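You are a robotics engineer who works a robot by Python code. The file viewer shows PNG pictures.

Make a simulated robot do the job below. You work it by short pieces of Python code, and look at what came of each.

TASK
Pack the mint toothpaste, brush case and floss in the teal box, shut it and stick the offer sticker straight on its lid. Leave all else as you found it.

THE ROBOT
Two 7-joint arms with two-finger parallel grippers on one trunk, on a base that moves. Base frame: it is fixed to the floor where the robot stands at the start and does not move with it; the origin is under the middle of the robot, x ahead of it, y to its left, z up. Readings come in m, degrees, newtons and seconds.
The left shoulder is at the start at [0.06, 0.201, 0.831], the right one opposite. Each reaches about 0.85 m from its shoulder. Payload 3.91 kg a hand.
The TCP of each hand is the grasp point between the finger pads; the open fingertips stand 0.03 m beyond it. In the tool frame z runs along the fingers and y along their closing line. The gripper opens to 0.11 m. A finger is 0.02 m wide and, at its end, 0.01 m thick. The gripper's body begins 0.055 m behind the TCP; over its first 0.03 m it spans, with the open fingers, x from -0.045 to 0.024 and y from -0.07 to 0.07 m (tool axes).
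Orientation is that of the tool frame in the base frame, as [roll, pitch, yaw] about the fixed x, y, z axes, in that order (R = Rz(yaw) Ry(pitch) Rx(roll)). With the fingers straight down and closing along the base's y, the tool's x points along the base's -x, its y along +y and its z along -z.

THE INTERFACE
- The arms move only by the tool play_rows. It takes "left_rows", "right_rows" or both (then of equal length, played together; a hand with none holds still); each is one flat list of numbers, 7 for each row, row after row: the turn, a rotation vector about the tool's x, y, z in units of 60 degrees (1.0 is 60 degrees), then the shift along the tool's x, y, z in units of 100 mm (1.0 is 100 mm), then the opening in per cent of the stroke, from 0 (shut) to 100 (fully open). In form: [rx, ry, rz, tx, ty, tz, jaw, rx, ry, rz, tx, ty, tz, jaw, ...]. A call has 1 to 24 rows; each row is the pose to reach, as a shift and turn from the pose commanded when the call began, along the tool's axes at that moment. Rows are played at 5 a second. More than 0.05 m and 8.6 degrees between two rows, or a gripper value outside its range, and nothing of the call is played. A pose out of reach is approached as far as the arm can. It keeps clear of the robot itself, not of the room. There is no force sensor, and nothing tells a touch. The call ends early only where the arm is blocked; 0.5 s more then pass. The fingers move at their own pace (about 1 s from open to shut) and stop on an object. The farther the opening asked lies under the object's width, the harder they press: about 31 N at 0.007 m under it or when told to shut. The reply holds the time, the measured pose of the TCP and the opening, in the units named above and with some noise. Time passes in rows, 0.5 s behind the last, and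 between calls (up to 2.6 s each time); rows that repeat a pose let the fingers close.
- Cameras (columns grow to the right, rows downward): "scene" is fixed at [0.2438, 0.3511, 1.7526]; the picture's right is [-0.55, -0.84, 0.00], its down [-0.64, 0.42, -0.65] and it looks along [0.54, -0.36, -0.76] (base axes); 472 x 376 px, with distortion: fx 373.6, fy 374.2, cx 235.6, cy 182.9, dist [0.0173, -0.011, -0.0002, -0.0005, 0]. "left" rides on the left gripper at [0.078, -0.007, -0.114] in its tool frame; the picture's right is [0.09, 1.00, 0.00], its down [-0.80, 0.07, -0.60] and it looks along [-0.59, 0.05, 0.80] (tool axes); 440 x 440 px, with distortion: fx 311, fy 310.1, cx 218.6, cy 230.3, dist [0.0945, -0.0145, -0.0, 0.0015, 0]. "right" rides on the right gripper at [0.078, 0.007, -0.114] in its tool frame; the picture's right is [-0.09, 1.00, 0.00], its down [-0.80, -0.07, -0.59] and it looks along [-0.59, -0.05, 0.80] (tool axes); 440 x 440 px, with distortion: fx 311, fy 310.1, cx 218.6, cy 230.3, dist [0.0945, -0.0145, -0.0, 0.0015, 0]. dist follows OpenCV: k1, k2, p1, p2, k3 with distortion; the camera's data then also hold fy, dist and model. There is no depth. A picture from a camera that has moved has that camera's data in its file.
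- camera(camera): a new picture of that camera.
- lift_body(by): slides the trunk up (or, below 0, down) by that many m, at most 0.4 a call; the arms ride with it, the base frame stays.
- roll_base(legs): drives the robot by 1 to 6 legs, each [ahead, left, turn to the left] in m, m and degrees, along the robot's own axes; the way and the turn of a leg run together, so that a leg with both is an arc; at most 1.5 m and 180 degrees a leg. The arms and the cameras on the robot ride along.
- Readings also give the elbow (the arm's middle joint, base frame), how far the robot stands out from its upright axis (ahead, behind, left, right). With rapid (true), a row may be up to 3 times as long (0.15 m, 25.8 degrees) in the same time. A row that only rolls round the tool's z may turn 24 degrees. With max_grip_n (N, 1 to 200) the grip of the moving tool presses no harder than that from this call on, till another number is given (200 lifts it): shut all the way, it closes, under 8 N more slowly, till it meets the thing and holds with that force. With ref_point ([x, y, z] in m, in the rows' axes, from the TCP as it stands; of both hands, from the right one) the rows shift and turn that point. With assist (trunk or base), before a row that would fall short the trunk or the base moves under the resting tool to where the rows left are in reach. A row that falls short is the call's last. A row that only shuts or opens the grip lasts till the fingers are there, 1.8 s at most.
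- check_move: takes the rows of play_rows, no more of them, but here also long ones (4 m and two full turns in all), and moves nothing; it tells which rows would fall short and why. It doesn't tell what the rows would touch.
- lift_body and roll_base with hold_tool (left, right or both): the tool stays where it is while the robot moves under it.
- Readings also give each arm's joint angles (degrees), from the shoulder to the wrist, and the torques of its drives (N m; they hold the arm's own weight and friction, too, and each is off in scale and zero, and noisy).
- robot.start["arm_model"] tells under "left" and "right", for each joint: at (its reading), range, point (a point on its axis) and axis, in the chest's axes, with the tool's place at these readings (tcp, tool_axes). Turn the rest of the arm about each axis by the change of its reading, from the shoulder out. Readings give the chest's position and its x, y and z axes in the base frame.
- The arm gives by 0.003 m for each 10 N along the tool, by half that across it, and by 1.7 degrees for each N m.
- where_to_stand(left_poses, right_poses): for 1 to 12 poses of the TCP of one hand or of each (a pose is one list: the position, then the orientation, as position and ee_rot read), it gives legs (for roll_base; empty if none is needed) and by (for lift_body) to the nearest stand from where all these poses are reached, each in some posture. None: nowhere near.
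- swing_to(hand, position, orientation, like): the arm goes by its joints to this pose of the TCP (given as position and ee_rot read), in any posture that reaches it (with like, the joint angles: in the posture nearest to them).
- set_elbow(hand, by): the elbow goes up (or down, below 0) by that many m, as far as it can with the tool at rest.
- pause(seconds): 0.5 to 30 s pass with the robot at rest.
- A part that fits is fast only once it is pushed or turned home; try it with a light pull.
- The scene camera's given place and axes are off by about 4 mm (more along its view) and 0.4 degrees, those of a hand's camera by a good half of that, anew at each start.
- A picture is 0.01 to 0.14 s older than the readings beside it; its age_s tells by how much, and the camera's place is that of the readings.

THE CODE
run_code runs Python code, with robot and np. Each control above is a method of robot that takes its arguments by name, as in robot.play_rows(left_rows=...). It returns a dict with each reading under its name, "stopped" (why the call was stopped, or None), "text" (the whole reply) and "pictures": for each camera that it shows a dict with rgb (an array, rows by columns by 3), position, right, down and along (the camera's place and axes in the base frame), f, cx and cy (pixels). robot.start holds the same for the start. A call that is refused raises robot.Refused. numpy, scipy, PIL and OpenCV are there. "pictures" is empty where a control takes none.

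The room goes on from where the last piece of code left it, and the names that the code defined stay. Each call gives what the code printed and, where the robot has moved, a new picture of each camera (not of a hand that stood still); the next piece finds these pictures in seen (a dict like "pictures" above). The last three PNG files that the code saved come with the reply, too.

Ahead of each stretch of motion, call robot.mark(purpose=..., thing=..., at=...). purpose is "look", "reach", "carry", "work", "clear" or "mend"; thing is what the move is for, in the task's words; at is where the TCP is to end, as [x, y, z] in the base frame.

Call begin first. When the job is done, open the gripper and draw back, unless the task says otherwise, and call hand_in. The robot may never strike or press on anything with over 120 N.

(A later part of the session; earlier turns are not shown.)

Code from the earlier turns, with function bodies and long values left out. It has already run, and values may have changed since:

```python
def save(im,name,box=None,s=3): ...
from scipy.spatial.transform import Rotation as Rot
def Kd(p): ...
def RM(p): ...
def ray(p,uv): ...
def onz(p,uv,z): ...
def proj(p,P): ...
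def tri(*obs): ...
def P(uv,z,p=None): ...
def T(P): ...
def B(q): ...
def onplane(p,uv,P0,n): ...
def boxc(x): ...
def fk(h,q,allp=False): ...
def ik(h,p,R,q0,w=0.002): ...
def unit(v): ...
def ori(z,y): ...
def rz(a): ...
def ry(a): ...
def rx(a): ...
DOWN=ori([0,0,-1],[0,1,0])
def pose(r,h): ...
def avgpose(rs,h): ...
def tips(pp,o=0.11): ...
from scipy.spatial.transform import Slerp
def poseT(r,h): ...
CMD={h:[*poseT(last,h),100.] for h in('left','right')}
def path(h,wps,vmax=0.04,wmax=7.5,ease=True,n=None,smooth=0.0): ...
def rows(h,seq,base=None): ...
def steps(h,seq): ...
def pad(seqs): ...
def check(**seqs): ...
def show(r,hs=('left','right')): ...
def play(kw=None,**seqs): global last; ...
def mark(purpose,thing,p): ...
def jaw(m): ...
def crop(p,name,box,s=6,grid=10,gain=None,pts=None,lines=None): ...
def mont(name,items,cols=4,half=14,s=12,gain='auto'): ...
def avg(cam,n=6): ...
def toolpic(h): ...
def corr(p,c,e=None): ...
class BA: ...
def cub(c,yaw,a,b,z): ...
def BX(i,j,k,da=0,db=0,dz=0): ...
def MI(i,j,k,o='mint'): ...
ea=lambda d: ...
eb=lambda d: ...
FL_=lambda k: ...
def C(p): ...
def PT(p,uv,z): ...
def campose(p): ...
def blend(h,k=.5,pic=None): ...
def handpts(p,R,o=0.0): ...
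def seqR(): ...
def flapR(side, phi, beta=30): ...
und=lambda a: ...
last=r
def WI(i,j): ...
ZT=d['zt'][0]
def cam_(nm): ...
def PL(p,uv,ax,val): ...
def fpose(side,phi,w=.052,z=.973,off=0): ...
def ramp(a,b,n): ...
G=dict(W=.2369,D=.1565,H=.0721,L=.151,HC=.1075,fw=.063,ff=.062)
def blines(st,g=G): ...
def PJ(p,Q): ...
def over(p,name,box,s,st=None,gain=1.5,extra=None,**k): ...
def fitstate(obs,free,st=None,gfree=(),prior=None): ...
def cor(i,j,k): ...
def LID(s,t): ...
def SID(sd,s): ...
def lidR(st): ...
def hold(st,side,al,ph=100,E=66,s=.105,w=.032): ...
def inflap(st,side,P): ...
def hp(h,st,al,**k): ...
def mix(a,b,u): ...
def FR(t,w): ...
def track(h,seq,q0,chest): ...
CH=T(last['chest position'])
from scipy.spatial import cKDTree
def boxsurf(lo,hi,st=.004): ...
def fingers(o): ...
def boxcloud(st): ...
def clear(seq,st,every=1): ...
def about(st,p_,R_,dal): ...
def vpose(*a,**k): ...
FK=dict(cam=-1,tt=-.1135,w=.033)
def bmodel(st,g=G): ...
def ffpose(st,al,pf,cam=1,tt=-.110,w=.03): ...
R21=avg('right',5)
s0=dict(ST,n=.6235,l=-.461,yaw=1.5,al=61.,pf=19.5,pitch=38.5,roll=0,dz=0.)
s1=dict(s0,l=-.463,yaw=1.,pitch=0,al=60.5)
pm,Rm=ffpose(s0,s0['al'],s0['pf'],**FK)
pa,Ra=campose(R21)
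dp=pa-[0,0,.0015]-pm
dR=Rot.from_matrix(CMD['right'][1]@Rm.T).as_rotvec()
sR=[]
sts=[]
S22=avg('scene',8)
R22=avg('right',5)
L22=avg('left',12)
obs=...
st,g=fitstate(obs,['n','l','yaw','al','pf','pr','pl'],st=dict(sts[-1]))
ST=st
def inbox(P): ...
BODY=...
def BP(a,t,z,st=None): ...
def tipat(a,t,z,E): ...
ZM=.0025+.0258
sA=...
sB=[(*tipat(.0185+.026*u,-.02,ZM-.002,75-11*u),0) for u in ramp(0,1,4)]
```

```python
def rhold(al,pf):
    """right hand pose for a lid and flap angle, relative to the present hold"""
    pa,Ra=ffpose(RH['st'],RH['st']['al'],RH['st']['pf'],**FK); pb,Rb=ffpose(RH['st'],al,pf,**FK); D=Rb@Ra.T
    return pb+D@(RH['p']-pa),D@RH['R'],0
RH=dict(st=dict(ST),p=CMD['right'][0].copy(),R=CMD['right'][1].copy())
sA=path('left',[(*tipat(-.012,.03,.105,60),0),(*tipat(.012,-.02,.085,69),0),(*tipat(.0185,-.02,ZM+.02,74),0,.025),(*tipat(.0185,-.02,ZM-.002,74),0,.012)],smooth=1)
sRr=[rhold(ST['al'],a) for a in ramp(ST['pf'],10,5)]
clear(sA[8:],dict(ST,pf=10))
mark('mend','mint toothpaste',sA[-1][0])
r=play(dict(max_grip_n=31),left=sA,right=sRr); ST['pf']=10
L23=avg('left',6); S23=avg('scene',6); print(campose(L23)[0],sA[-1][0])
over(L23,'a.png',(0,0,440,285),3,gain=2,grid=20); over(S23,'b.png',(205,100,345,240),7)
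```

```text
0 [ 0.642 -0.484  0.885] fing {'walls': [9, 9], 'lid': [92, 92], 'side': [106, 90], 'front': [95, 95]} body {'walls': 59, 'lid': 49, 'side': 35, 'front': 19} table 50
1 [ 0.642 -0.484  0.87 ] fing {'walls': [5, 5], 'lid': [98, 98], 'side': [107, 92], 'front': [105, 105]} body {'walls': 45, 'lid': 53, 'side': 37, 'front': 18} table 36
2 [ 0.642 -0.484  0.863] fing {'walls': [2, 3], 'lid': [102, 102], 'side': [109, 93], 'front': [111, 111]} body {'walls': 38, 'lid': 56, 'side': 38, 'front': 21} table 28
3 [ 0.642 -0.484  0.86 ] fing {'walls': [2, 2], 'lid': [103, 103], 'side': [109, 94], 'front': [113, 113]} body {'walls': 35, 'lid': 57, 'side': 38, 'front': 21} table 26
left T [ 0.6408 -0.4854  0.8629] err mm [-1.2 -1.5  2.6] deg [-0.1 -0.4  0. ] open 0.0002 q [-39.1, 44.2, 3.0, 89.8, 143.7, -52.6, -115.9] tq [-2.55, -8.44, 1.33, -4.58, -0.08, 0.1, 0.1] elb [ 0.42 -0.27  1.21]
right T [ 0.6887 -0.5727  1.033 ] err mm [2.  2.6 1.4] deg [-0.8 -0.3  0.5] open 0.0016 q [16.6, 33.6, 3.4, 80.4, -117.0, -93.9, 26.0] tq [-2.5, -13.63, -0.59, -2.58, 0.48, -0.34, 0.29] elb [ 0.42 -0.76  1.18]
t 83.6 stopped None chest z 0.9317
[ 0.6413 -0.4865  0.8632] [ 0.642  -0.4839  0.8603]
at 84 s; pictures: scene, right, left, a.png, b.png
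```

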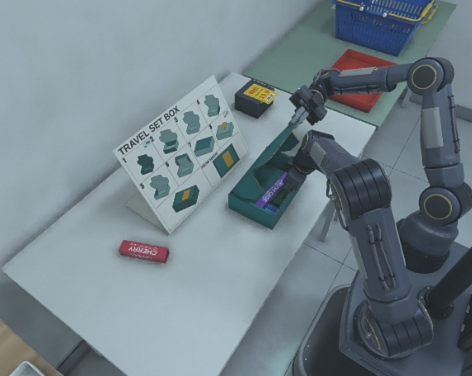

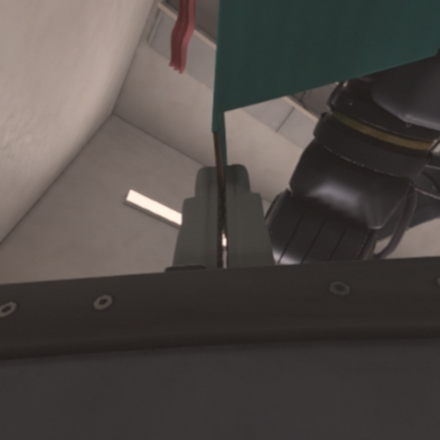

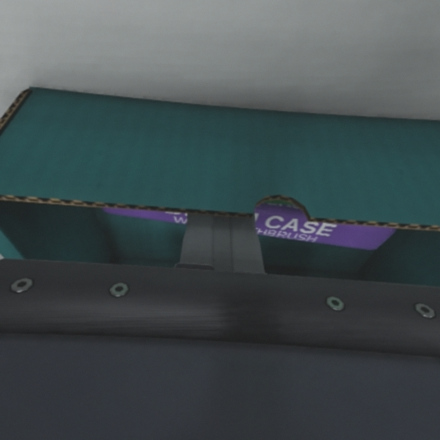

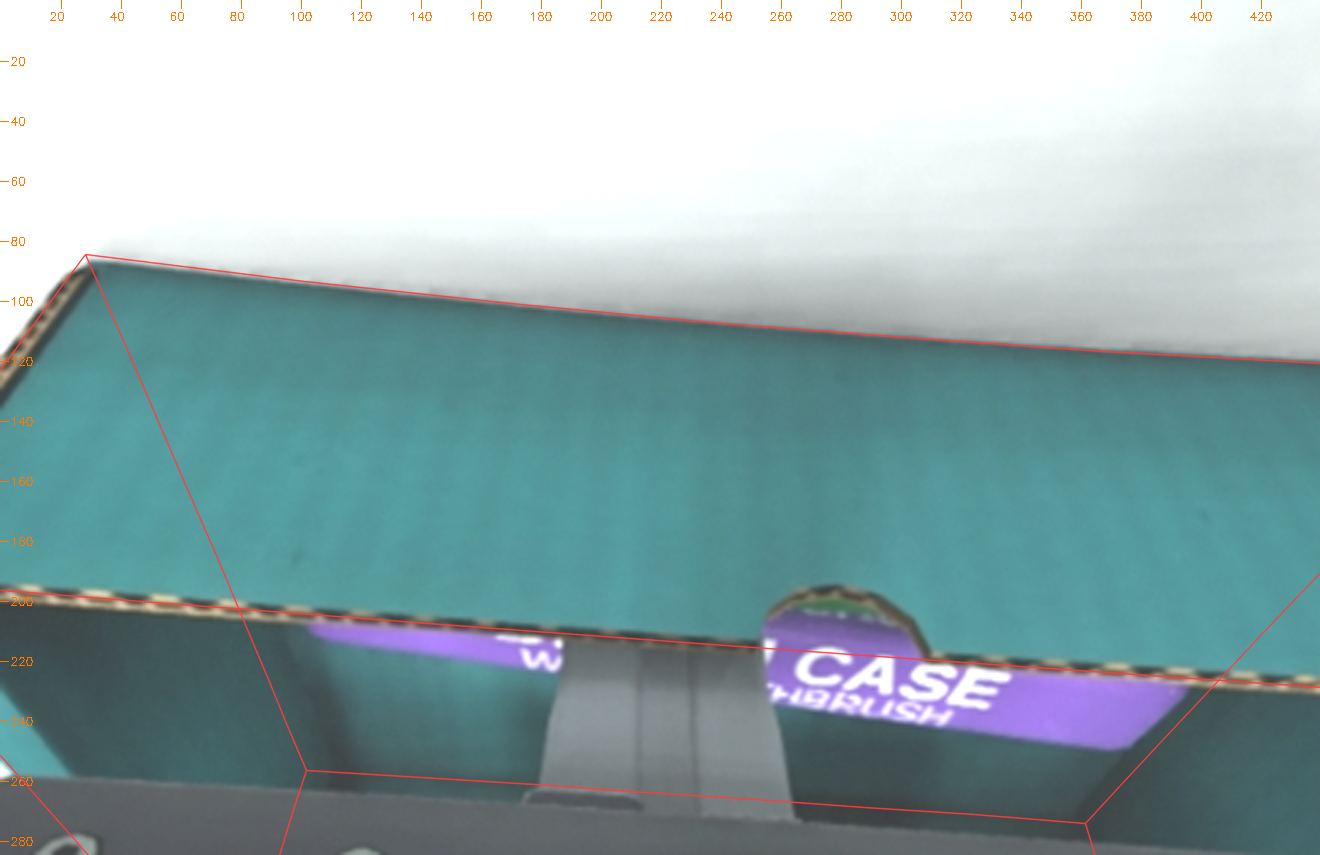

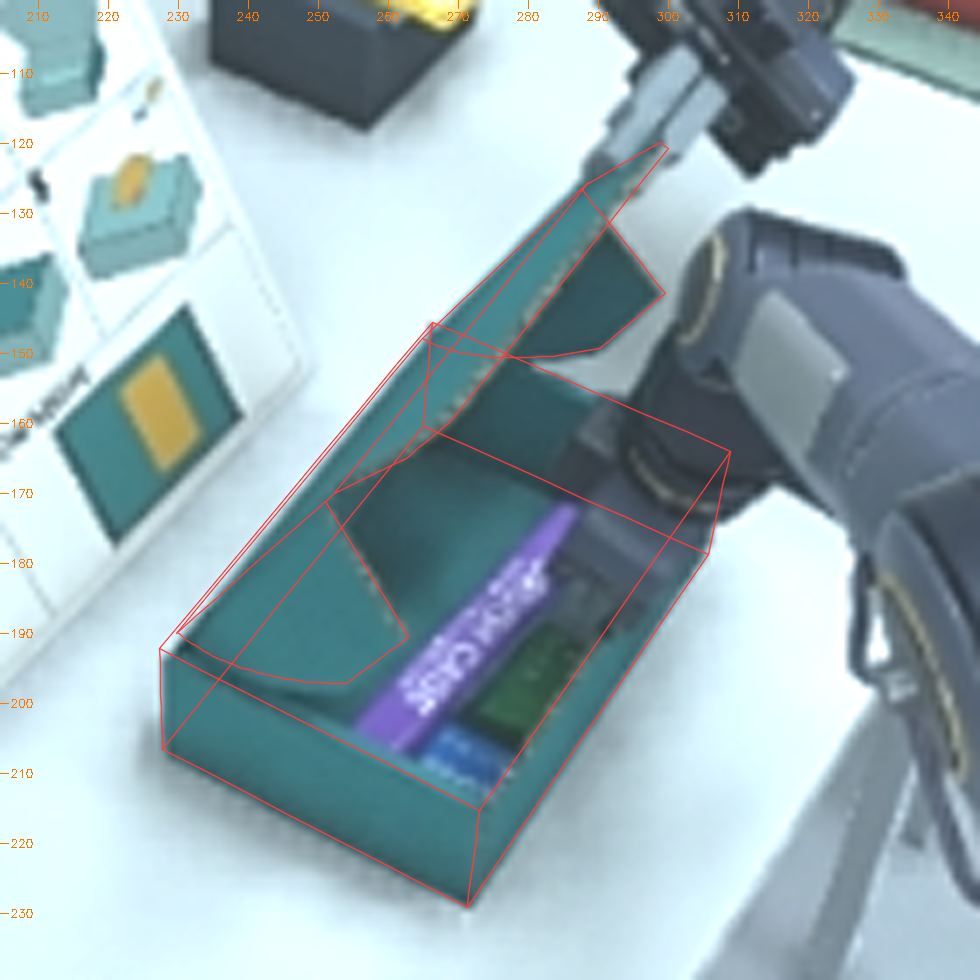

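```python
sB=[(*tipat(.0185+.027*u,-.02,ZM-.0012,74-9*u),0) for u in ramp(0,1,5)]
mark('mend','mint toothpaste',sB[-1][0])
c0=list(CMD['left']); CMD['left']=list(sB[-1])
ZF=.0025+.0175
sC=path('left',[(*tipat(.044,-.017,ZM+.008,65),0,.01),(*tipat(.03,.055,ZM+.009,70),0,.03),(*tipat(.024,.07,ZM+.004,71),0,.015)],smooth=1); CMD['left']=c0
clear(sC,ST,2); check(left=sB+sC)
r=play(left=sB+sC)
L24=avg('left',6); S24=avg('scene',8); print(campose(L24)[0],sC[-1][0])
over(L24,'a.png',(0,0,440,285),3,gain=2,grid=20); over(S24,'b.png',(205,100,345,240),7)
```

```text
0 [ 0.664 -0.483  0.866] fing {'walls': [21, 21], 'lid': [90, 90], 'side': [105, 89], 'front': [102, 102]} body {'walls': 31, 'lid': 51, 'side': 33, 'front': 26} table 32
2 [ 0.658 -0.454  0.871] fing {'walls': [19, 19], 'lid': [90, 90], 'side': [89, 105], 'front': [99, 99]} body {'walls': 38, 'lid': 50, 'side': 32, 'front': 23} table 37
4 [ 0.648 -0.405  0.871] fing {'walls': [12, 12], 'lid': [94, 94], 'side': [47, 61], 'front': [102, 102]} body {'walls': 42, 'lid': 52, 'side': 17, 'front': 22} table 36
6 [ 0.644 -0.394  0.866] fing {'walls': [7, 7], 'lid': [99, 99], 'side': [44, 55], 'front': [108, 108]} body {'walls': 39, 'lid': 56, 'side': 14, 'front': 25} table 32
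{'left': array([0.031, 2.278])} 12 rows
every row is in reach
left T [ 0.6444 -0.3951  0.8647] err mm [ 0.7 -1.3 -1.6] deg [ 0.2 -0.2 -0.3] open 0.0002 q [-32.6, 33.5, 0.2, 102.5, 139.6, -45.2, -120.1] tq [-4.63, -10.84, 1.91, -6.27, -0.28, 0.18, 0.05] elb [ 0.39 -0.21  1.23]
t 86.3 stopped None chest z 0.9317
[ 0.6453 -0.396   0.8667] [ 0.6437 -0.3939  0.8663]
at 86 s; pictures: scene, left, a.png, b.png
```

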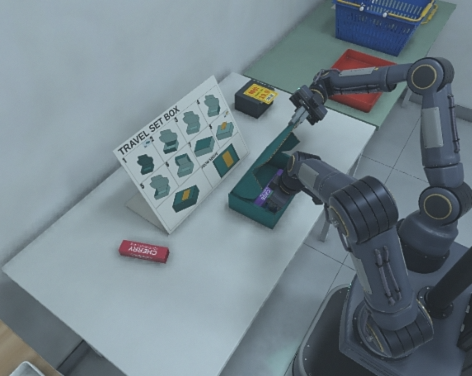

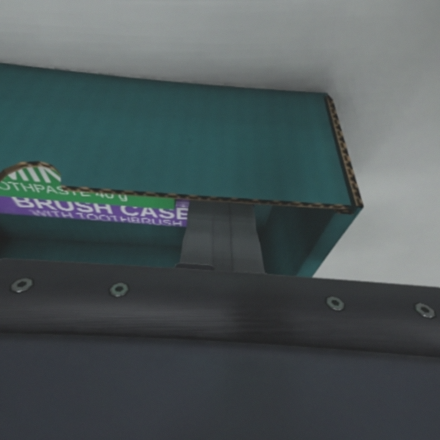

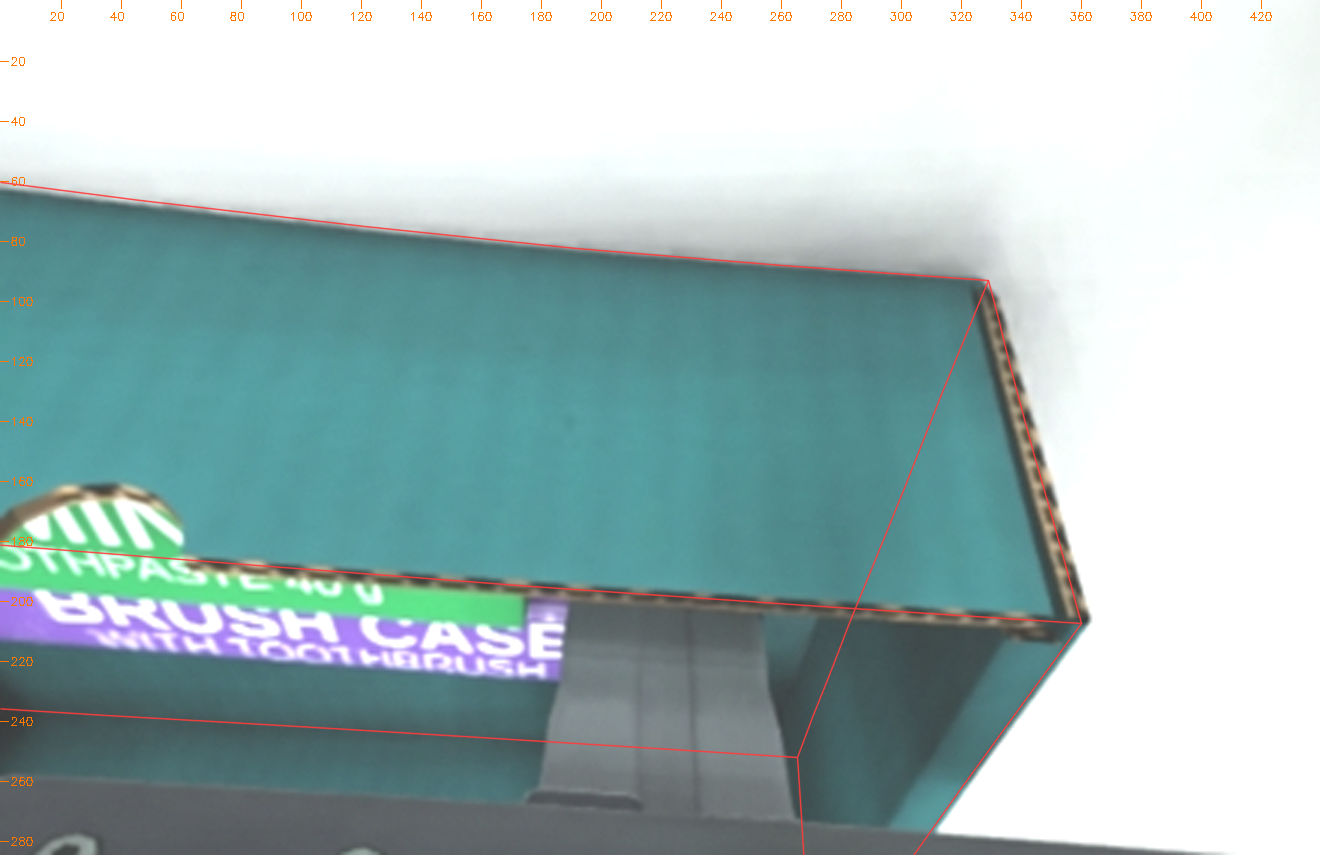

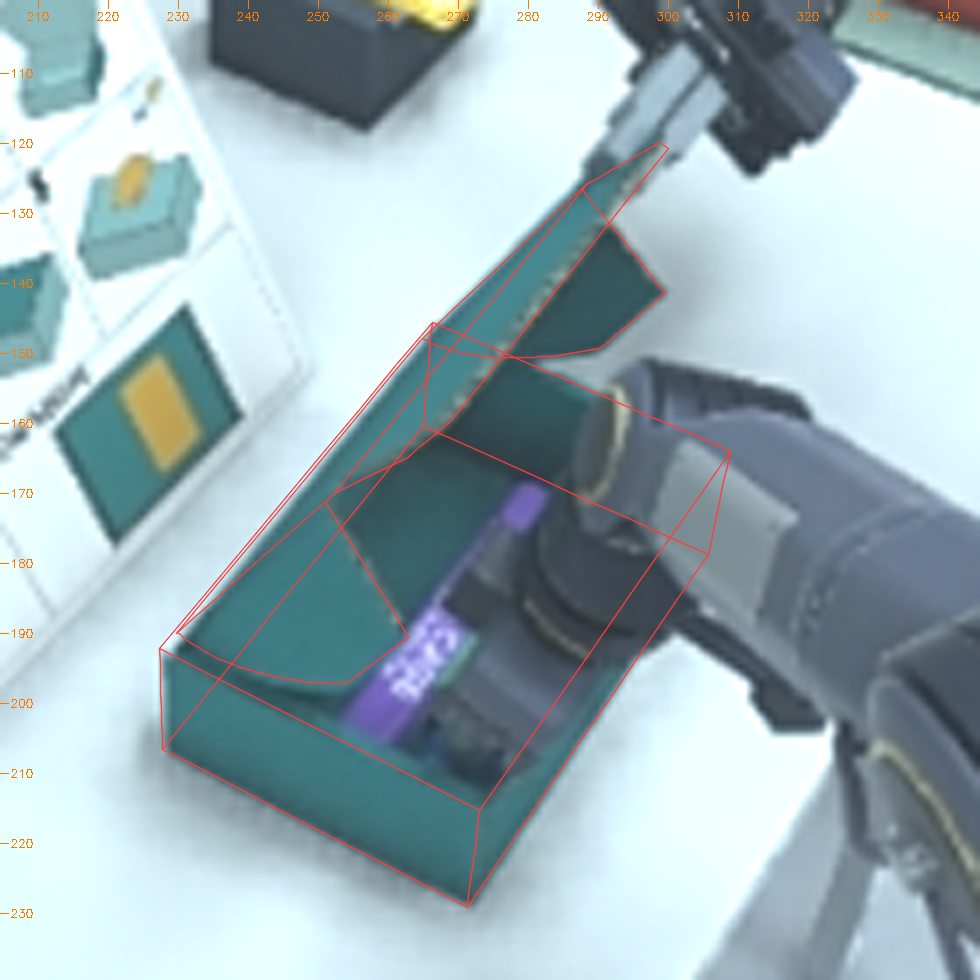

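```python
CMD['left'][0]=CMD['left'][0]+.5*(campose(L24)[0]-CMD['left'][0])
sA=[(*tipat(.024,.07,ZF+.004,71),0),(*tipat(.024,.07,ZF-.0018,71),0),(*tipat(.024,.07,ZF-.0018,71),0)]+[(*tipat(.024+.024*u,.07,ZF-.0015,71-10*u),0) for u in ramp(0,1,4)]
def hook(st,al,pr,off=0.,back=0.,o=.03,ph=108,E=56,s=.10):
    q=dict(st,al=al,pr=pr); m=bmodel(q); R=lidR(q)@flapR(-1,ph,E); out=-R[:,1] if R[1,1]>0 else R[:,1]
    return m[2](-1,s,G['fw'])+out*(.0012+off-o/2)-R[:,2]*(.012+back),R,jaw(o)
def hclear(a,b):
    A=np.vstack([BODY]+fingers(max(a[2]*.0011,.002)))@a[1].T+a[0]; Bq=np.vstack([BODY]+fingers(max(b[2]*.0011,.002)))@b[1].T+b[0]; return int(cKDTree(A).query(Bq)[0].min()*1000)
c0=list(CMD['left']); CMD['left']=list(sA[-1]); h0=hook(ST,ST['al'],78,off=.009,back=.035); h1=hook(ST,ST['al'],78,off=.009)
sB=path('left',[(*tipat(.035,.06,.05,60),0,.02),(*tipat(.008,.02,.10,52),jaw(.015),.03),(h0[0],h0[1],h0[2],.03),(h1[0],h1[1],h1[2],.015)],smooth=1); CMD['left']=c0
check(left=sA+sB); clear(sA[-1:]+sB,ST); print([hclear(q,CMD['right']) for q in sB])
for al,pr in[(61,95),(52,95),(44,95)]:
    q=hook(ST,al,pr); clear([q],dict(ST,al=al,pr=pr,pf=20)); print(hclear(q,rhold(al,20)))
```

```text
{'left': array([0.035, 6.562])} 20 rows
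every row is in reach
0 [ 0.662 -0.393  0.852] fing {'walls': [13, 13], 'lid': [100, 100], 'side': [44, 55], 'front': [116, 116]} body {'walls': 14, 'lid': 65, 'side': 14, 'front': 44} table 18
1 [ 0.659 -0.395  0.86 ] fing {'walls': [14, 14], 'lid': [98, 98], 'side': [44, 55], 'front': [111, 111]} body {'walls': 23, 'lid': 63, 'side': 15, 'front': 43} table 27
2 [ 0.652 -0.401  0.877] fing {'walls': [16, 16], 'lid': [97, 97], 'side': [46, 59], 'front': [103, 103]} body {'walls': 41, 'lid': 62, 'side': 21, 'front': 46} table 43
3 [ 0.641 -0.41   0.896] fing {'walls': [17, 17], 'lid': [96, 96], 'side': [53, 68], 'front': [100, 100]} body {'walls': 62, 'lid': 65, 'side': 33, 'front': 59} table 63
4 [ 0.626 -0.427  0.918] fing {'walls': [18, 18], 'lid': [98, 98], 'side': [65, 85], 'front': [101, 101]} body {'walls': 88, 'lid': 74, 'side': 58, 'front': 64} table 85
5 [ 0.619 -0.446  0.933] fing {'walls': [29, 29], 'lid': [96, 96], 'side': [79, 105], 'front': [101, 101]} body {'walls': 102, 'lid': 84, 'side': 77, 'front': 66} table 100
6 [ 0.62  -0.474  0.94 ] fing {'walls': [39, 38], 'lid': [88, 90], 'side': [102, 94], 'front': [95, 97]} body {'walls': 104, 'lid': 88, 'side': 92, 'front': 65} table 109
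7 [ 0.624 -0.508  0.947] fing {'walls': [48, 46], 'lid': [78, 83], 'side': [85, 57], 'front': [86, 90]} body {'walls': 104, 'lid': 91, 'side': 92, 'front': 63} table 116
8 [ 0.629 -0.542  0.951] fing {'walls': [58, 51], 'lid': [69, 76], 'side': [51, 23], 'front': [76, 83]} body {'walls': 103, 'lid': 92, 'side': 92, 'front': 61} table 121
9 [ 0.635 -0.565  0.954] fing {'walls': [61, 53], 'lid': [59, 71], 'side': [25, 9], 'front': [67, 78]} body {'walls': 99, 'lid': 90, 'side': 88, 'front': 60} table 110
10 [ 0.642 -0.572  0.954] fing {'walls': [61, 55], 'lid': [51, 67], 'side': [16, 11], 'front': [61, 77]} body {'walls': 92, 'lid': 83, 'side': 82, 'front': 57} table 103
11 [ 0.654 -0.575  0.948] fing {'walls': [55, 50], 'lid': [43, 62], 'side': [12, 11], 'front': [59, 76]} body {'walls': 82, 'lid': 72, 'side': 69, 'front': 51} table 98
12 [ 0.664 -0.576  0.942] fing {'walls': [48, 44], 'lid': [38, 57], 'side': [9, 11], 'front': [59, 76]} body {'walls': 72, 'lid': 61, 'side': 56, 'front': 47} table 91
13 [ 0.67  -0.576  0.938] fing {'walls': [44, 40], 'lid': [35, 55], 'side': [9, 10], 'front': [60, 77]} body {'walls': 67, 'lid': 57, 'side': 50, 'front': 45} table 87
[108, 102, 97, 92, 84, 77, 61, 39, 34, 30, 25, 21, 19]
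0 [ 0.67  -0.549  0.939] fing {'walls': [57, 38], 'lid': [33, 45], 'side': [24, 1], 'front': [58, 70]} body {'walls': 66, 'lid': 55, 'side': 50, 'front': 36} table 88
23
0 [ 0.661 -0.549  0.921] fing {'walls': [47, 23], 'lid': [33, 45], 'side': [24, 1], 'front': [58, 70]} body {'walls': 45, 'lid': 55, 'side': 50, 'front': 36} table 49
23
0 [ 0.656 -0.549  0.904] fing {'walls': [28, 9], 'lid': [33, 45], 'side': [24, 1], 'front': [58, 70]} body {'walls': 29, 'lid': 55, 'side': 50, 'front': 36} table 15
23
at 86 s; pictures: scene
```

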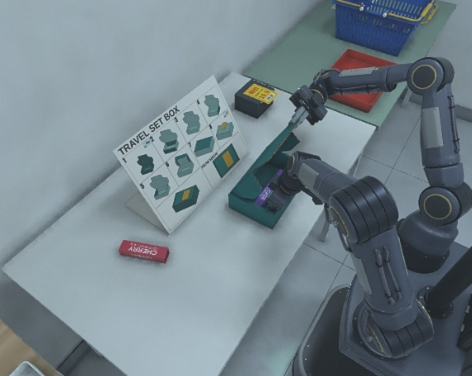

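```python
c0=list(CMD['left']); CMD['left']=list(sA[-1]); h0=hook(ST,ST['al'],78,off=.008,back=.036)
sB=path('left',[(*tipat(.035,.06,.05,60),0,.02),(*tipat(.005,.02,.10,52),jaw(.015),.03),(h0[0],h0[1],h0[2],.03)],smooth=1); CMD['left']=c0
mark('mend','floss',sA[-1][0])
r=play(left=sA+sB)
L25=avg('left',6); S25=avg('scene',8); print(campose(L25)[0],sB[-1][0])
over(L25,'a.png',(0,0,440,285),3,gain=2,grid=20); over(S25,'b.png',(205,100,345,240),8)
```

```text
left T [ 0.6368 -0.5721  0.9523] err mm [-1.7 -2.4 -2.7] deg [-0.  -0.   0.1] open 0.03 q [-67.8, 43.2, -14.0, 101.0, 90.1, -40.8, -75.1] tq [-2.27, -11.79, 0.19, -7.02, -0.6, -0.36, 0.06] elb [ 0.32 -0.33  1.23]
t 91.4 stopped None chest z 0.9306
[ 0.6369 -0.5714  0.954 ] [ 0.6385 -0.5696  0.955 ]
at 91 s; pictures: scene, left, a.png, b.png
```

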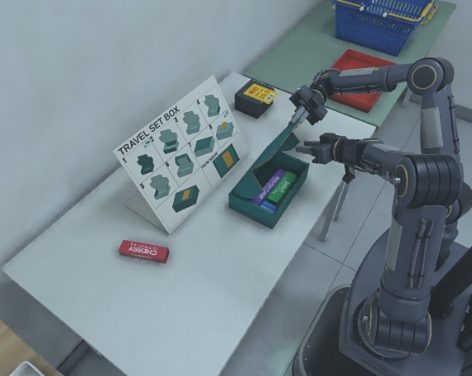

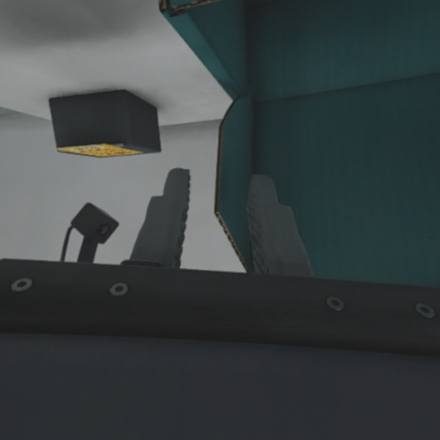

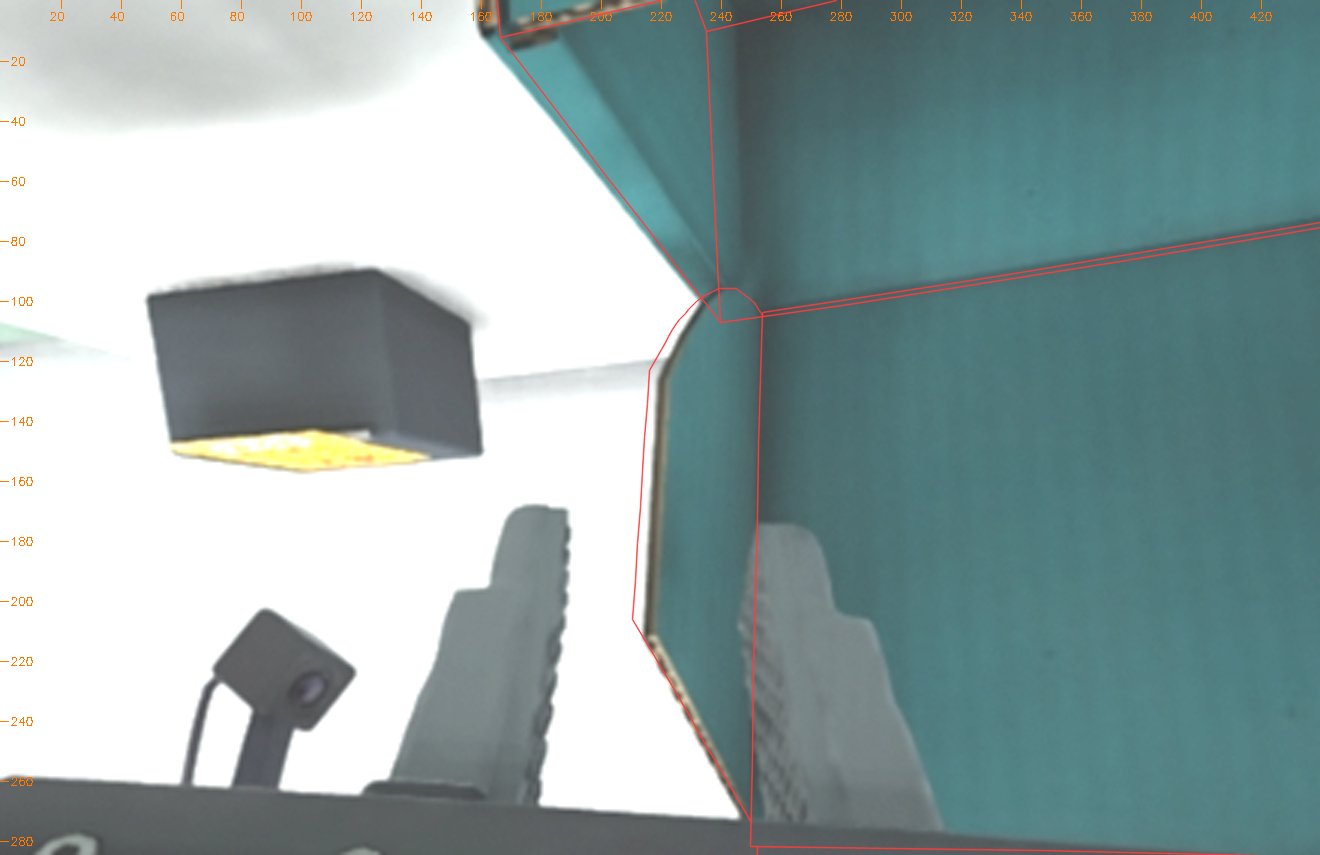

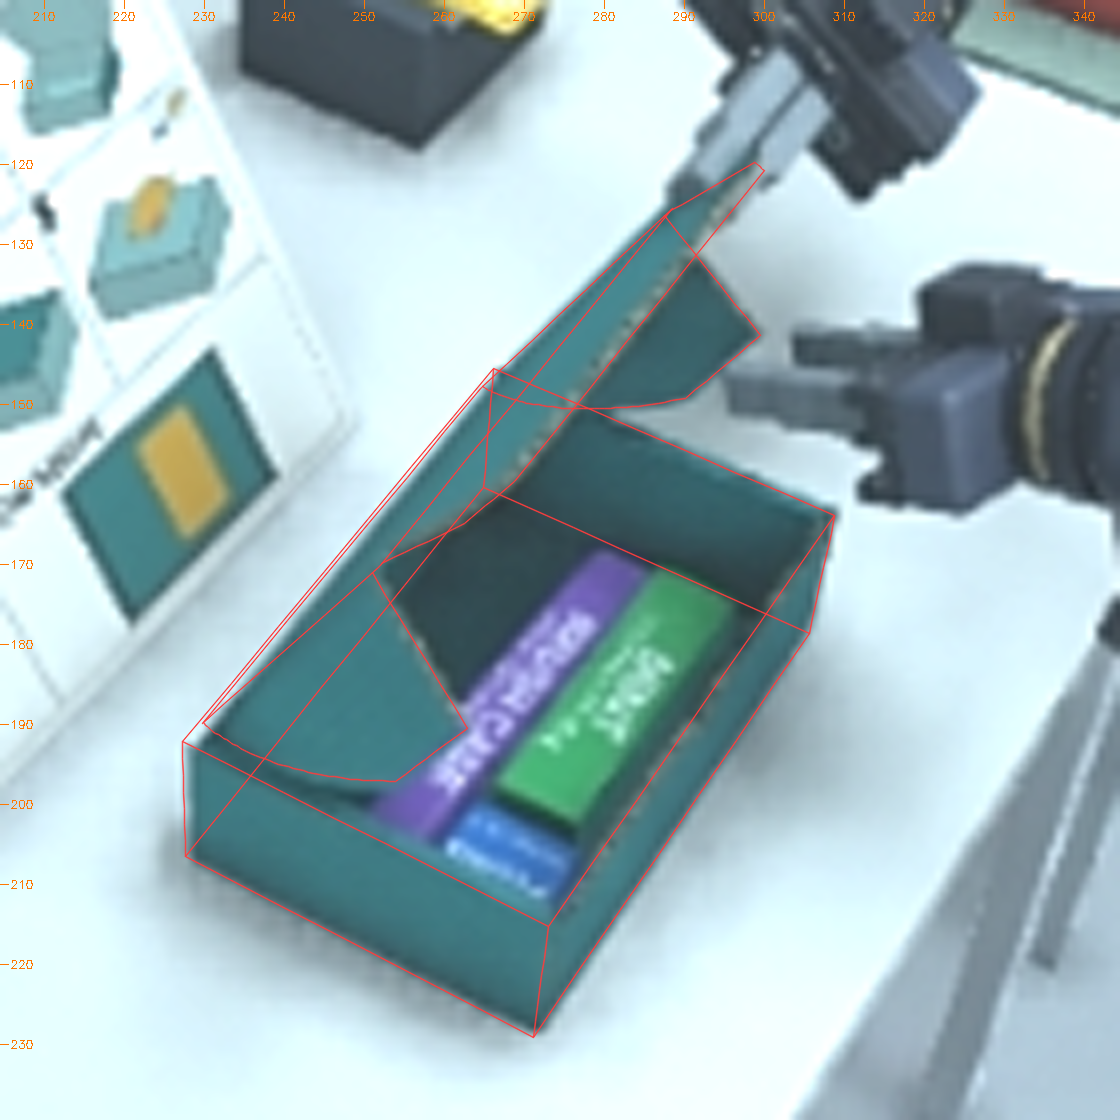

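```python
CMD['left'][0]=campose(L25)[0]*.7+poseT(last,'left')[0]*.3
A0=ST['al']; h1=hook(ST,A0,81,off=.005)
sL=path('left',[h1],n=3)+[hook(ST,A0,a) for a in(83,90,95)]
sRr=[rhold(A0,a) for a in(10,10,10,12,14,15)]
als=ramp(A0,44,5); sL+=[hook(ST,a,95) for a in als]; sRr+=[rhold(a,15) for a in als]
check(left=sL,right=sRr)
mark('work','right side flap and lid of the teal box',sL[-1][0])
r=play(left=sL,right=sRr); ST.update(al=44,pf=15,pr=95)
L26=avg('left',6); S26=avg('scene',8); R26=avg('right',4); print(campose(L26)[0],campose(R26)[0])
over(L26,'a.png',(0,0,440,285),3,gain=2,grid=20); over(S26,'b.png',(205,100,345,240),8)
```

```text
{'left': array([0.012, 4.318]), 'right': array([0.014, 4.318])} 11 rows
every row is in reach
left T [ 0.6552 -0.5476  0.903 ] err mm [-0.8  1.9 -0.9] deg [-0.  -0.  -0.5] open 0.0303 q [-67.4, 54.6, -18.2, 109.6, 56.7, -54.7, -39.2] tq [-2.32, -13.11, -1.51, -5.81, -0.09, -1.11, -0.03] elb [ 0.34 -0.38  1.2 ]
right T [ 0.6433 -0.5762  0.9958] err mm [0.3 0.2 1. ] deg [-0.2  0.1  0.1] open 0.0017 q [22.5, 30.6, 6.5, 92.9, -119.5, -91.6, -4.9] tq [-2.69, -13.34, 0.24, -2.39, 0.4, -0.96, 0.22] elb [ 0.39 -0.77  1.18]
t 94.1 stopped None chest z 0.9305
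[ 0.6545 -0.5484  0.9043] [ 0.6432 -0.5752  0.9948]
at 94 s; pictures: scene, right, left, a.png, b.png
```

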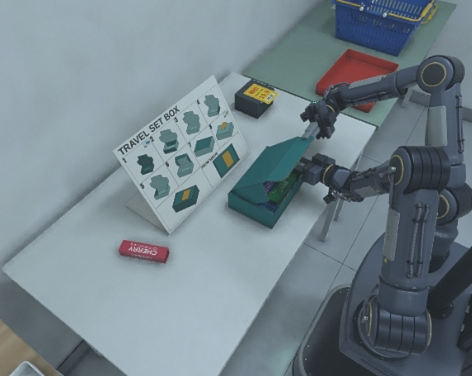

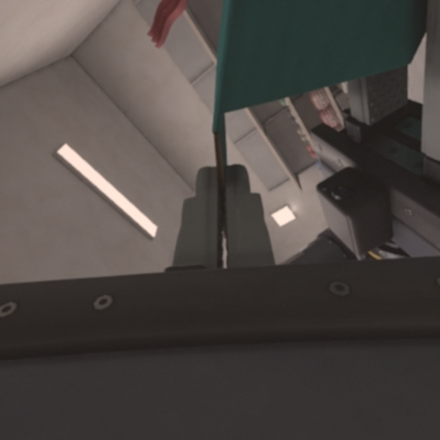

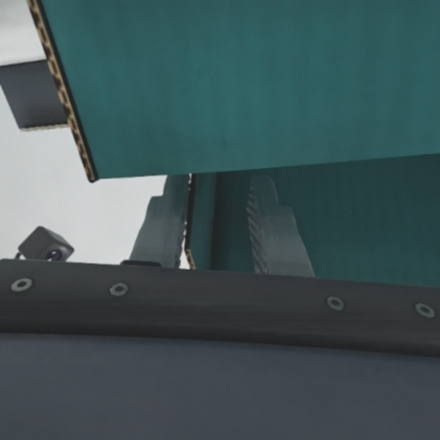

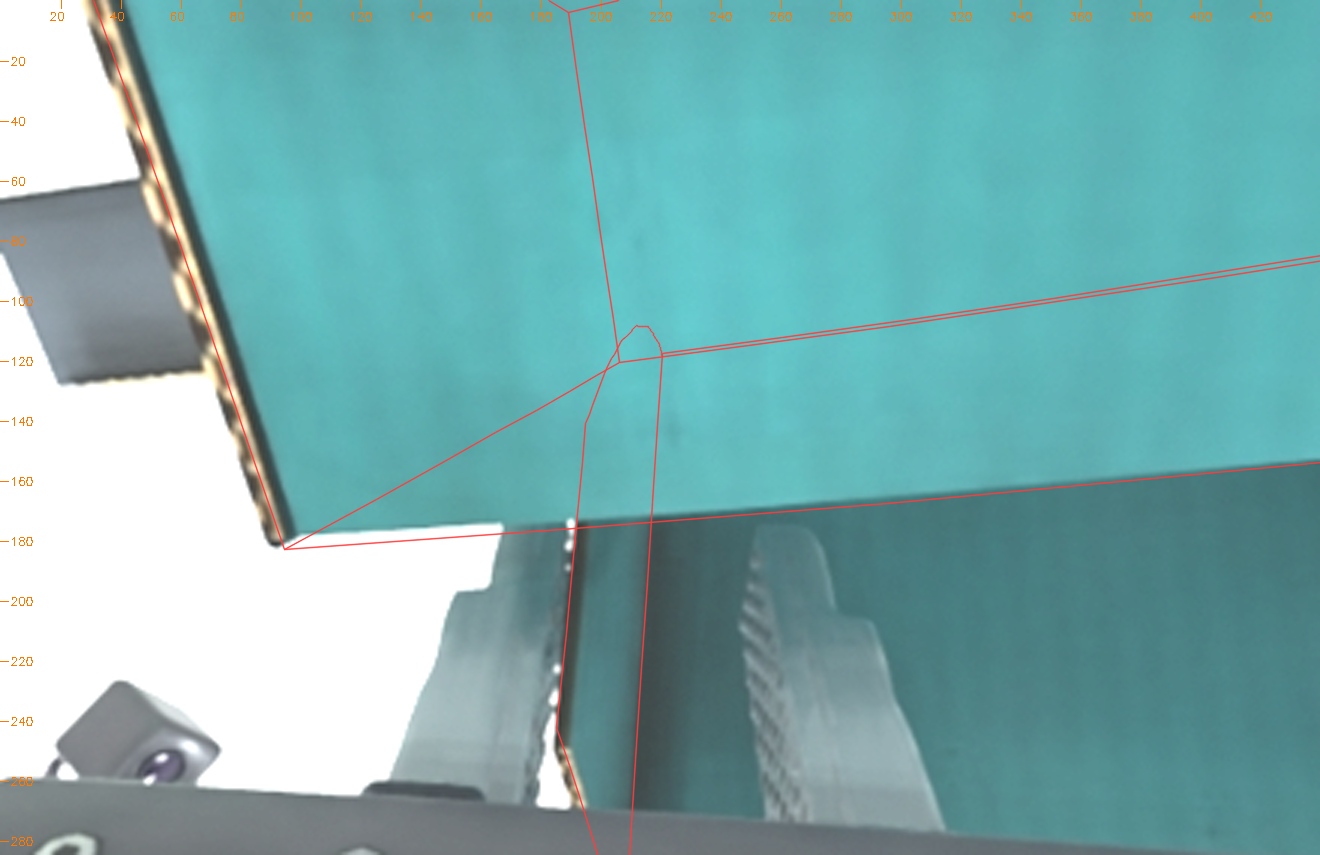

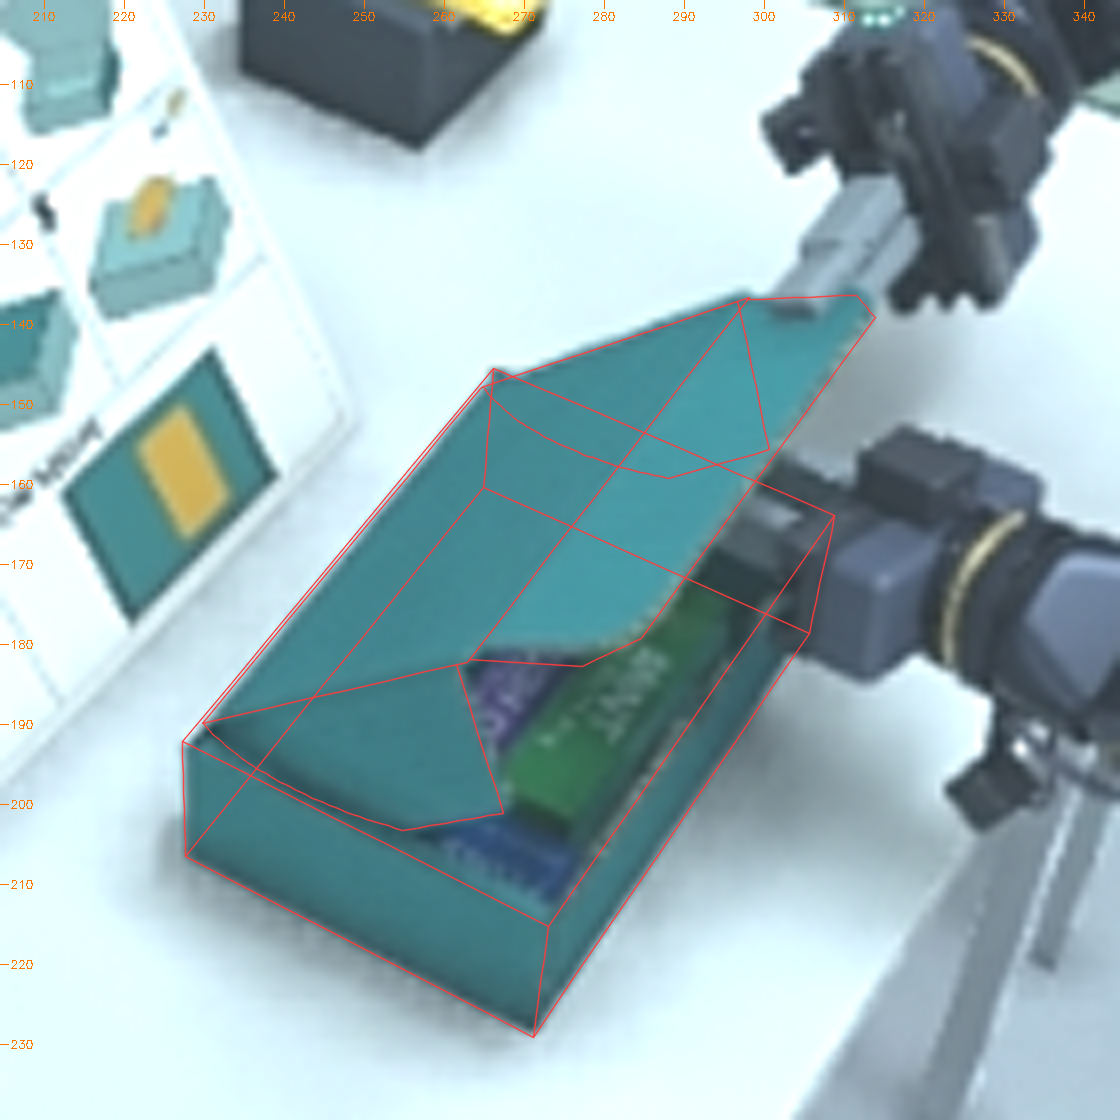

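```python
def back(gap,t=0.,z=.050,tilt=10,st=None):
    st=st or ST; R=rz(st['yaw'])@rx(-tilt)@rz(90)@DOWN
    return BP(G['D']+.0098+gap,t,z,st)-R[:,2]*.03,R,0
pb,Rb,_=back(.014); p0_,R0_,j0=CMD['left']; print(Rb.round(2))
sl=Slerp([0,1],Rot.from_matrix([R0_,Rb])); RS=lambda u:sl(u).as_matrix()
out=hook(ST,44,86,off=.003,back=.004)
sL=[out]+[]; c0=list(CMD['left']); CMD['left']=list(out)
sL+=path('left',[(out[0]-R0_[:,2]*.045+[0,.004,.004],R0_,j0,.025),([.555,-.49,.94],RS(.15),jaw(.015),.035),([.55,-.44,1.015],RS(.45),0,.035),([.66,-.43,1.04],RS(.75),0),([.785,-.445,.985],RS(1),0),(pb+[0,.007,.04],Rb,0,.03),(pb,Rb,0,.018)],smooth=1); CMD['left']=c0
als=[44]*4+list(ramp(44,33,5)); als+=[33]*(len(sL)-len(als)); sRr=[rhold(a,15+(44-a)*.5) for a in als]
check(left=sL,right=sRr); print(track('left',sL,last['left_joint angles'],CH)[::3])
clear(sL,[dict(ST,al=a,pf=15+(44-a)*.5,pr=87,pl=87) for a in als]); print([hclear(a,b) for a,b in zip(sL,sRr)])
```

```text
[[ 0.02 -1.    0.  ]
 [-0.98 -0.02 -0.17]
 [ 0.17 -0.   -0.98]]
{'left': array([0.036, 7.391]), 'right': array([0.01 , 4.177])} 27 rows
every row is in reach
[[-68.  56. -18. 107.  60. -55. -41.]
 [-74.  49. -15. 115.  70. -58. -43.]
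 [-76.  34. -11. 120.  93. -60. -48.]
 [-72.  25. -10. 111. 116. -65. -59.]
 [-66.  23. -10.  99. 133. -71. -63.]
 [-53.  30. -11.  79. 150. -76. -70.]
 [-39.  45. -10.  52. 166. -86. -71.]
 [-27.  65.  -7.  22. 177. -97. -65.]
 [-26.  67.  -7.  32. 177. -85. -66.]]
0 [ 0.652 -0.562  0.904] fing {'walls': [27, 10], 'lid': [36, 50], 'side': [17, 5], 'front': [59, 72]} body {'walls': 32, 'lid': 59, 'side': 54, 'front': 42} table 15
1 [ 0.639 -0.56   0.907] fing {'walls': [28, 13], 'lid': [43, 56], 'side': [19, 6], 'front': [59, 72]} body {'walls': 44, 'lid': 70, 'side': 68, 'front': 46} table 19
2 [ 0.616 -0.554  0.914] fing {'walls': [31, 19], 'lid': [54, 66], 'side': [27, 8], 'front': [59, 71]} body {'walls': 65, 'lid': 91, 'side': 92, 'front': 55} table 26
3 [ 0.593 -0.54   0.922] fing {'walls': [33, 28], 'lid': [67, 75], 'side': [50, 32], 'front': [66, 74]} body {'walls': 91, 'lid': 114, 'side': 117, 'front': 69} table 38
4 [ 0.569 -0.514  0.93 ] fing {'walls': [47, 47], 'lid': [79, 83], 'side': [86, 66], 'front': [69, 73]} body {'walls': 120, 'lid': 137, 'side': 141, 'front': 82} table 54
5 [ 0.555 -0.491  0.939] fing {'walls': [62, 62], 'lid': [82, 83], 'side': [113, 94], 'front': [59, 60]} body {'walls': 141, 'lid': 145, 'side': 152, 'front': 85} table 73
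6 [ 0.553 -0.478  0.951] fing {'walls': [72, 72], 'lid': [75, 74], 'side': [125, 108], 'front': [40, 38]} body {'walls': 148, 'lid': 143, 'side': 150, 'front': 81} table 94
7 [ 0.552 -0.466  0.966] fing {'walls': [84, 84], 'lid': [71, 68], 'side': [117, 121], 'front': [18, 15]} body {'walls': 158, 'lid': 141, 'side': 151, 'front': 81} table 118
8 [ 0.551 -0.456  0.983] fing {'walls': [98, 98], 'lid': [73, 70], 'side': [112, 121], 'front': [11, 9]} body {'walls': 170, 'lid': 144, 'side': 156, 'front': 86} table 145
9 [ 0.55  -0.448  0.998] fing {'walls': [111, 111], 'lid': [79, 76], 'side': [111, 117], 'front': [20, 18]} body {'walls': 184, 'lid': 149, 'side': 161, 'front': 92} table 167
10 [ 0.55  -0.442  1.01 ] fing {'walls': [122, 122], 'lid': [84, 82], 'side': [113, 116], 'front': [27, 25]} body {'walls': 196, 'lid': 153, 'side': 166, 'front': 100} table 178
11 [ 0.551 -0.439  1.018] fing {'walls': [128, 128], 'lid': [88, 84], 'side': [114, 116], 'front': [32, 30]} body {'walls': 204, 'lid': 154, 'side': 168, 'front': 106} table 184
12 [ 0.562 -0.436  1.025] fing {'walls': [130, 130], 'lid': [83, 79], 'side': [108, 110], 'front': [30, 30]} body {'walls': 207, 'lid': 149, 'side': 165, 'front': 108} table 190
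13 [ 0.582 -0.434  1.031] fing {'walls': [129, 130], 'lid': [72, 70], 'side': [98, 100], 'front': [29, 32]} body {'walls': 207, 'lid': 143, 'side': 161, 'front': 107} table 195
14 [ 0.607 -0.432  1.035] fing {'walls': [129, 131], 'lid': [61, 59], 'side': [88, 91], 'front': [36, 41]} body {'walls': 205, 'lid': 139, 'side': 160, 'front': 105} table 199
15 [ 0.634 -0.43   1.039] fing {'walls': [131, 135], 'lid': [53, 54], 'side': [82, 87], 'front': [45, 50]} body {'walls': 203, 'lid': 135, 'side': 151, 'front': 103} table 203
16 [ 0.659 -0.43   1.04 ] fing {'walls': [136, 141], 'lid': [51, 56], 'side': [82, 89], 'front': [51, 56]} body {'walls': 202, 'lid': 131, 'side': 144, 'front': 103} table 204
17 [ 0.686 -0.431  1.037] fing {'walls': [141, 148], 'lid': [57, 65], 'side': [87, 95], 'front': [57, 65]} body {'walls': 199, 'lid': 125, 'side': 135, 'front': 104} table 201
18 [ 0.719 -0.435  1.027] fing {'walls': [133, 131], 'lid': [66, 74], 'side': [97, 104], 'front': [73, 83]} body {'walls': 195, 'lid': 114, 'side': 124, 'front': 108} table 192
19 [ 0.75  -0.44   1.013] fing {'walls': [110, 109], 'lid': [72, 79], 'side': [105, 111], 'front': [95, 106]} body {'walls': 191, 'lid': 106, 'side': 118, 'front': 106} table 178
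20 [ 0.775 -0.443  0.996] fing {'walls': [90, 90], 'lid': [70, 77], 'side': [109, 114], 'front': [115, 127]} body {'walls': 169, 'lid': 103, 'side': 117, 'front': 103} table 161
21 [ 0.79  -0.446  0.976] fing {'walls': [70, 71], 'lid': [61, 67], 'side': [107, 110], 'front': [124, 140]} body {'walls': 147, 'lid': 96, 'side': 112, 'front': 98} table 142
22 [ 0.799 -0.447  0.945] fing {'walls': [41, 45], 'lid': [40, 46], 'side': [97, 100], 'front': [132, 149]} body {'walls': 116, 'lid': 75, 'side': 96, 'front': 87} table 111
23 [ 0.802 -0.448  0.918] fing {'walls': [18, 28], 'lid': [20, 29], 'side': [93, 95], 'front': [136, 153]} body {'walls': 89, 'lid': 54, 'side': 82, 'front': 82} table 84
24 [ 0.802 -0.451  0.898] fing {'walls': [13, 25], 'lid': [14, 26], 'side': [90, 94], 'front': [136, 153]} body {'walls': 70, 'lid': 38, 'side': 73, 'front': 81} table 64
25 [ 0.802 -0.454  0.887] fing {'walls': [11, 25], 'lid': [13, 26], 'side': [91, 94], 'front': [136, 153]} body {'walls': 58, 'lid': 28, 'side': 67, 'front': 81} table 52
26 [ 0.802 -0.455  0.882] fing {'walls': [9, 25], 'lid': [10, 26], 'side': [91, 95], 'front': [137, 153]} body {'walls': 53, 'lid': 24, 'side': 65, 'front': 81} table 48
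[21, 26, 40, 58, 65, 65, 66, 76, 87, 98, 106, 110, 110, 109, 111, 115, 121, 125, 132, 137, 138, 137, 132, 129, 128, 128, 128]
at 94 s; pictures: scene
```

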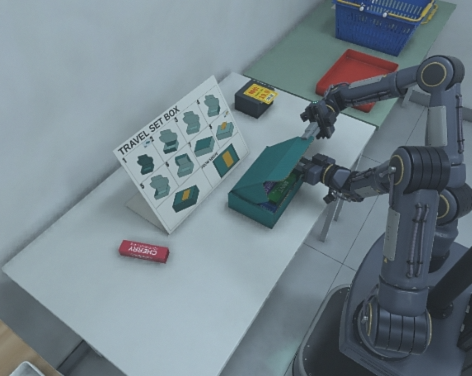

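```python
import inspect
print(FK)
for i,(a,b) in enumerate(zip(sL,sRr)): print(i,a[0].round(3),a[1][:,2].round(2),a[1][:,1].round(2),round(a[2],1),'|',b[0].round(3))
S=avg('scene',6); L=avg('left',6); R=avg('right',6)
over(S,'s.png',(130,110,330,290),5,gain=1.2)
over(L,'l.png',(0,0,440,440),2,gain=1.3,grid=40)
over(R,'r.png',(0,0,440,440),2,gain=1.3,grid=40)
```

```text
{'cam': -1, 'tt': -0.1135, 'w': 0.033}
0 [ 0.652 -0.562  0.904] [ 0.97 -0.15 -0.19] [0.19 0.96 0.22] 27.3 | [ 0.643 -0.576  0.995]
1 [ 0.639 -0.56   0.907] [ 0.97 -0.15 -0.19] [0.19 0.96 0.22] 27.3 | [ 0.643 -0.576  0.995]
2 [ 0.616 -0.554  0.914] [ 0.97 -0.15 -0.19] [0.19 0.96 0.22] 27.3 | [ 0.643 -0.576  0.995]
3 [ 0.593 -0.54   0.922] [ 0.97 -0.11 -0.23] [0.15 0.97 0.17] 24.0 | [ 0.643 -0.576  0.995]
4 [ 0.569 -0.514  0.93 ] [ 0.96 -0.04 -0.29] [0.07 0.99 0.09] 19.0 | [ 0.64  -0.576  0.991]
5 [ 0.555 -0.491  0.939] [ 0.94  0.01 -0.35] [-0.01  1.    0.02] 14.1 | [ 0.634 -0.577  0.983]
6 [ 0.553 -0.478  0.951] [ 0.91  0.06 -0.42] [-0.09  0.99 -0.05] 11.4 | [ 0.629 -0.577  0.975]
7 [ 0.552 -0.466  0.966] [ 0.87  0.11 -0.48] [-0.18  0.98 -0.11] 8.9 | [ 0.624 -0.577  0.967]
8 [ 0.551 -0.456  0.983] [ 0.82  0.14 -0.55] [-0.27  0.95 -0.16] 6.4 | [ 0.622 -0.577  0.963]
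9 [ 0.55  -0.448  0.998] [ 0.77  0.17 -0.61] [-0.36  0.91 -0.21] 3.9 | [ 0.622 -0.577  0.963]
10 [ 0.55  -0.442  1.01 ] [ 0.71  0.19 -0.67] [-0.45  0.86 -0.24] 1.4 | [ 0.622 -0.577  0.963]
11 [ 0.551 -0.439  1.018] [ 0.65  0.19 -0.73] [-0.54  0.8  -0.27] 0.0 | [ 0.622 -0.577  0.963]
12 [ 0.562 -0.436  1.025] [ 0.58  0.19 -0.79] [-0.62  0.73 -0.28] 0.0 | [ 0.622 -0.577  0.963]
13 [ 0.582 -0.434  1.031] [ 0.51  0.18 -0.84] [-0.7   0.65 -0.29] 0.0 | [ 0.622 -0.577  0.963]
14 [ 0.607 -0.432  1.035] [ 0.44  0.16 -0.88] [-0.77  0.57 -0.28] 0.0 | [ 0.622 -0.577  0.963]
15 [ 0.634 -0.43   1.039] [ 0.37  0.13 -0.92] [-0.83  0.48 -0.26] 0.0 | [ 0.622 -0.577  0.963]
16 [ 0.659 -0.43   1.04 ] [ 0.3   0.09 -0.95] [-0.89  0.39 -0.24] 0.0 | [ 0.622 -0.577  0.963]
17 [ 0.686 -0.431  1.037] [ 0.22  0.05 -0.97] [-0.93  0.3  -0.2 ] 0.0 | [ 0.622 -0.577  0.963]
18 [ 0.719 -0.435  1.027] [ 0.16 -0.01 -0.99] [-0.97  0.21 -0.16] 0.0 | [ 0.622 -0.577  0.963]
19 [ 0.75  -0.44   1.013] [ 0.09 -0.07 -0.99] [-0.99  0.12 -0.1 ] 0.0 | [ 0.622 -0.577  0.963]
20 [ 0.775 -0.443  0.996] [ 0.04 -0.13 -0.99] [-1.    0.03 -0.04] 0.0 | [ 0.622 -0.577  0.963]
21 [ 0.79  -0.446  0.976] [ 0.   -0.17 -0.98] [-1.   -0.02 -0.  ] 0.0 | [ 0.622 -0.577  0.963]
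22 [ 0.799 -0.447  0.945] [ 0.   -0.17 -0.98] [-1.   -0.02 -0.  ] 0.0 | [ 0.622 -0.577  0.963]
23 [ 0.802 -0.448  0.918] [ 0.   -0.17 -0.98] [-1.   -0.02 -0.  ] 0.0 | [ 0.622 -0.577  0.963]
24 [ 0.802 -0.451  0.898] [ 0.   -0.17 -0.98] [-1.   -0.02 -0.  ] 0.0 | [ 0.622 -0.577  0.963]
25 [ 0.802 -0.454  0.887] [ 0.   -0.17 -0.98] [-1.   -0.02 -0.  ] 0.0 | [ 0.622 -0.577  0.963]
26 [ 0.802 -0.455  0.882] [ 0.   -0.17 -0.98] [-1.   -0.02 -0.  ] 0.0 | [ 0.622 -0.577  0.963]
at 94 s; pictures: s.png, l.png, r.png
```

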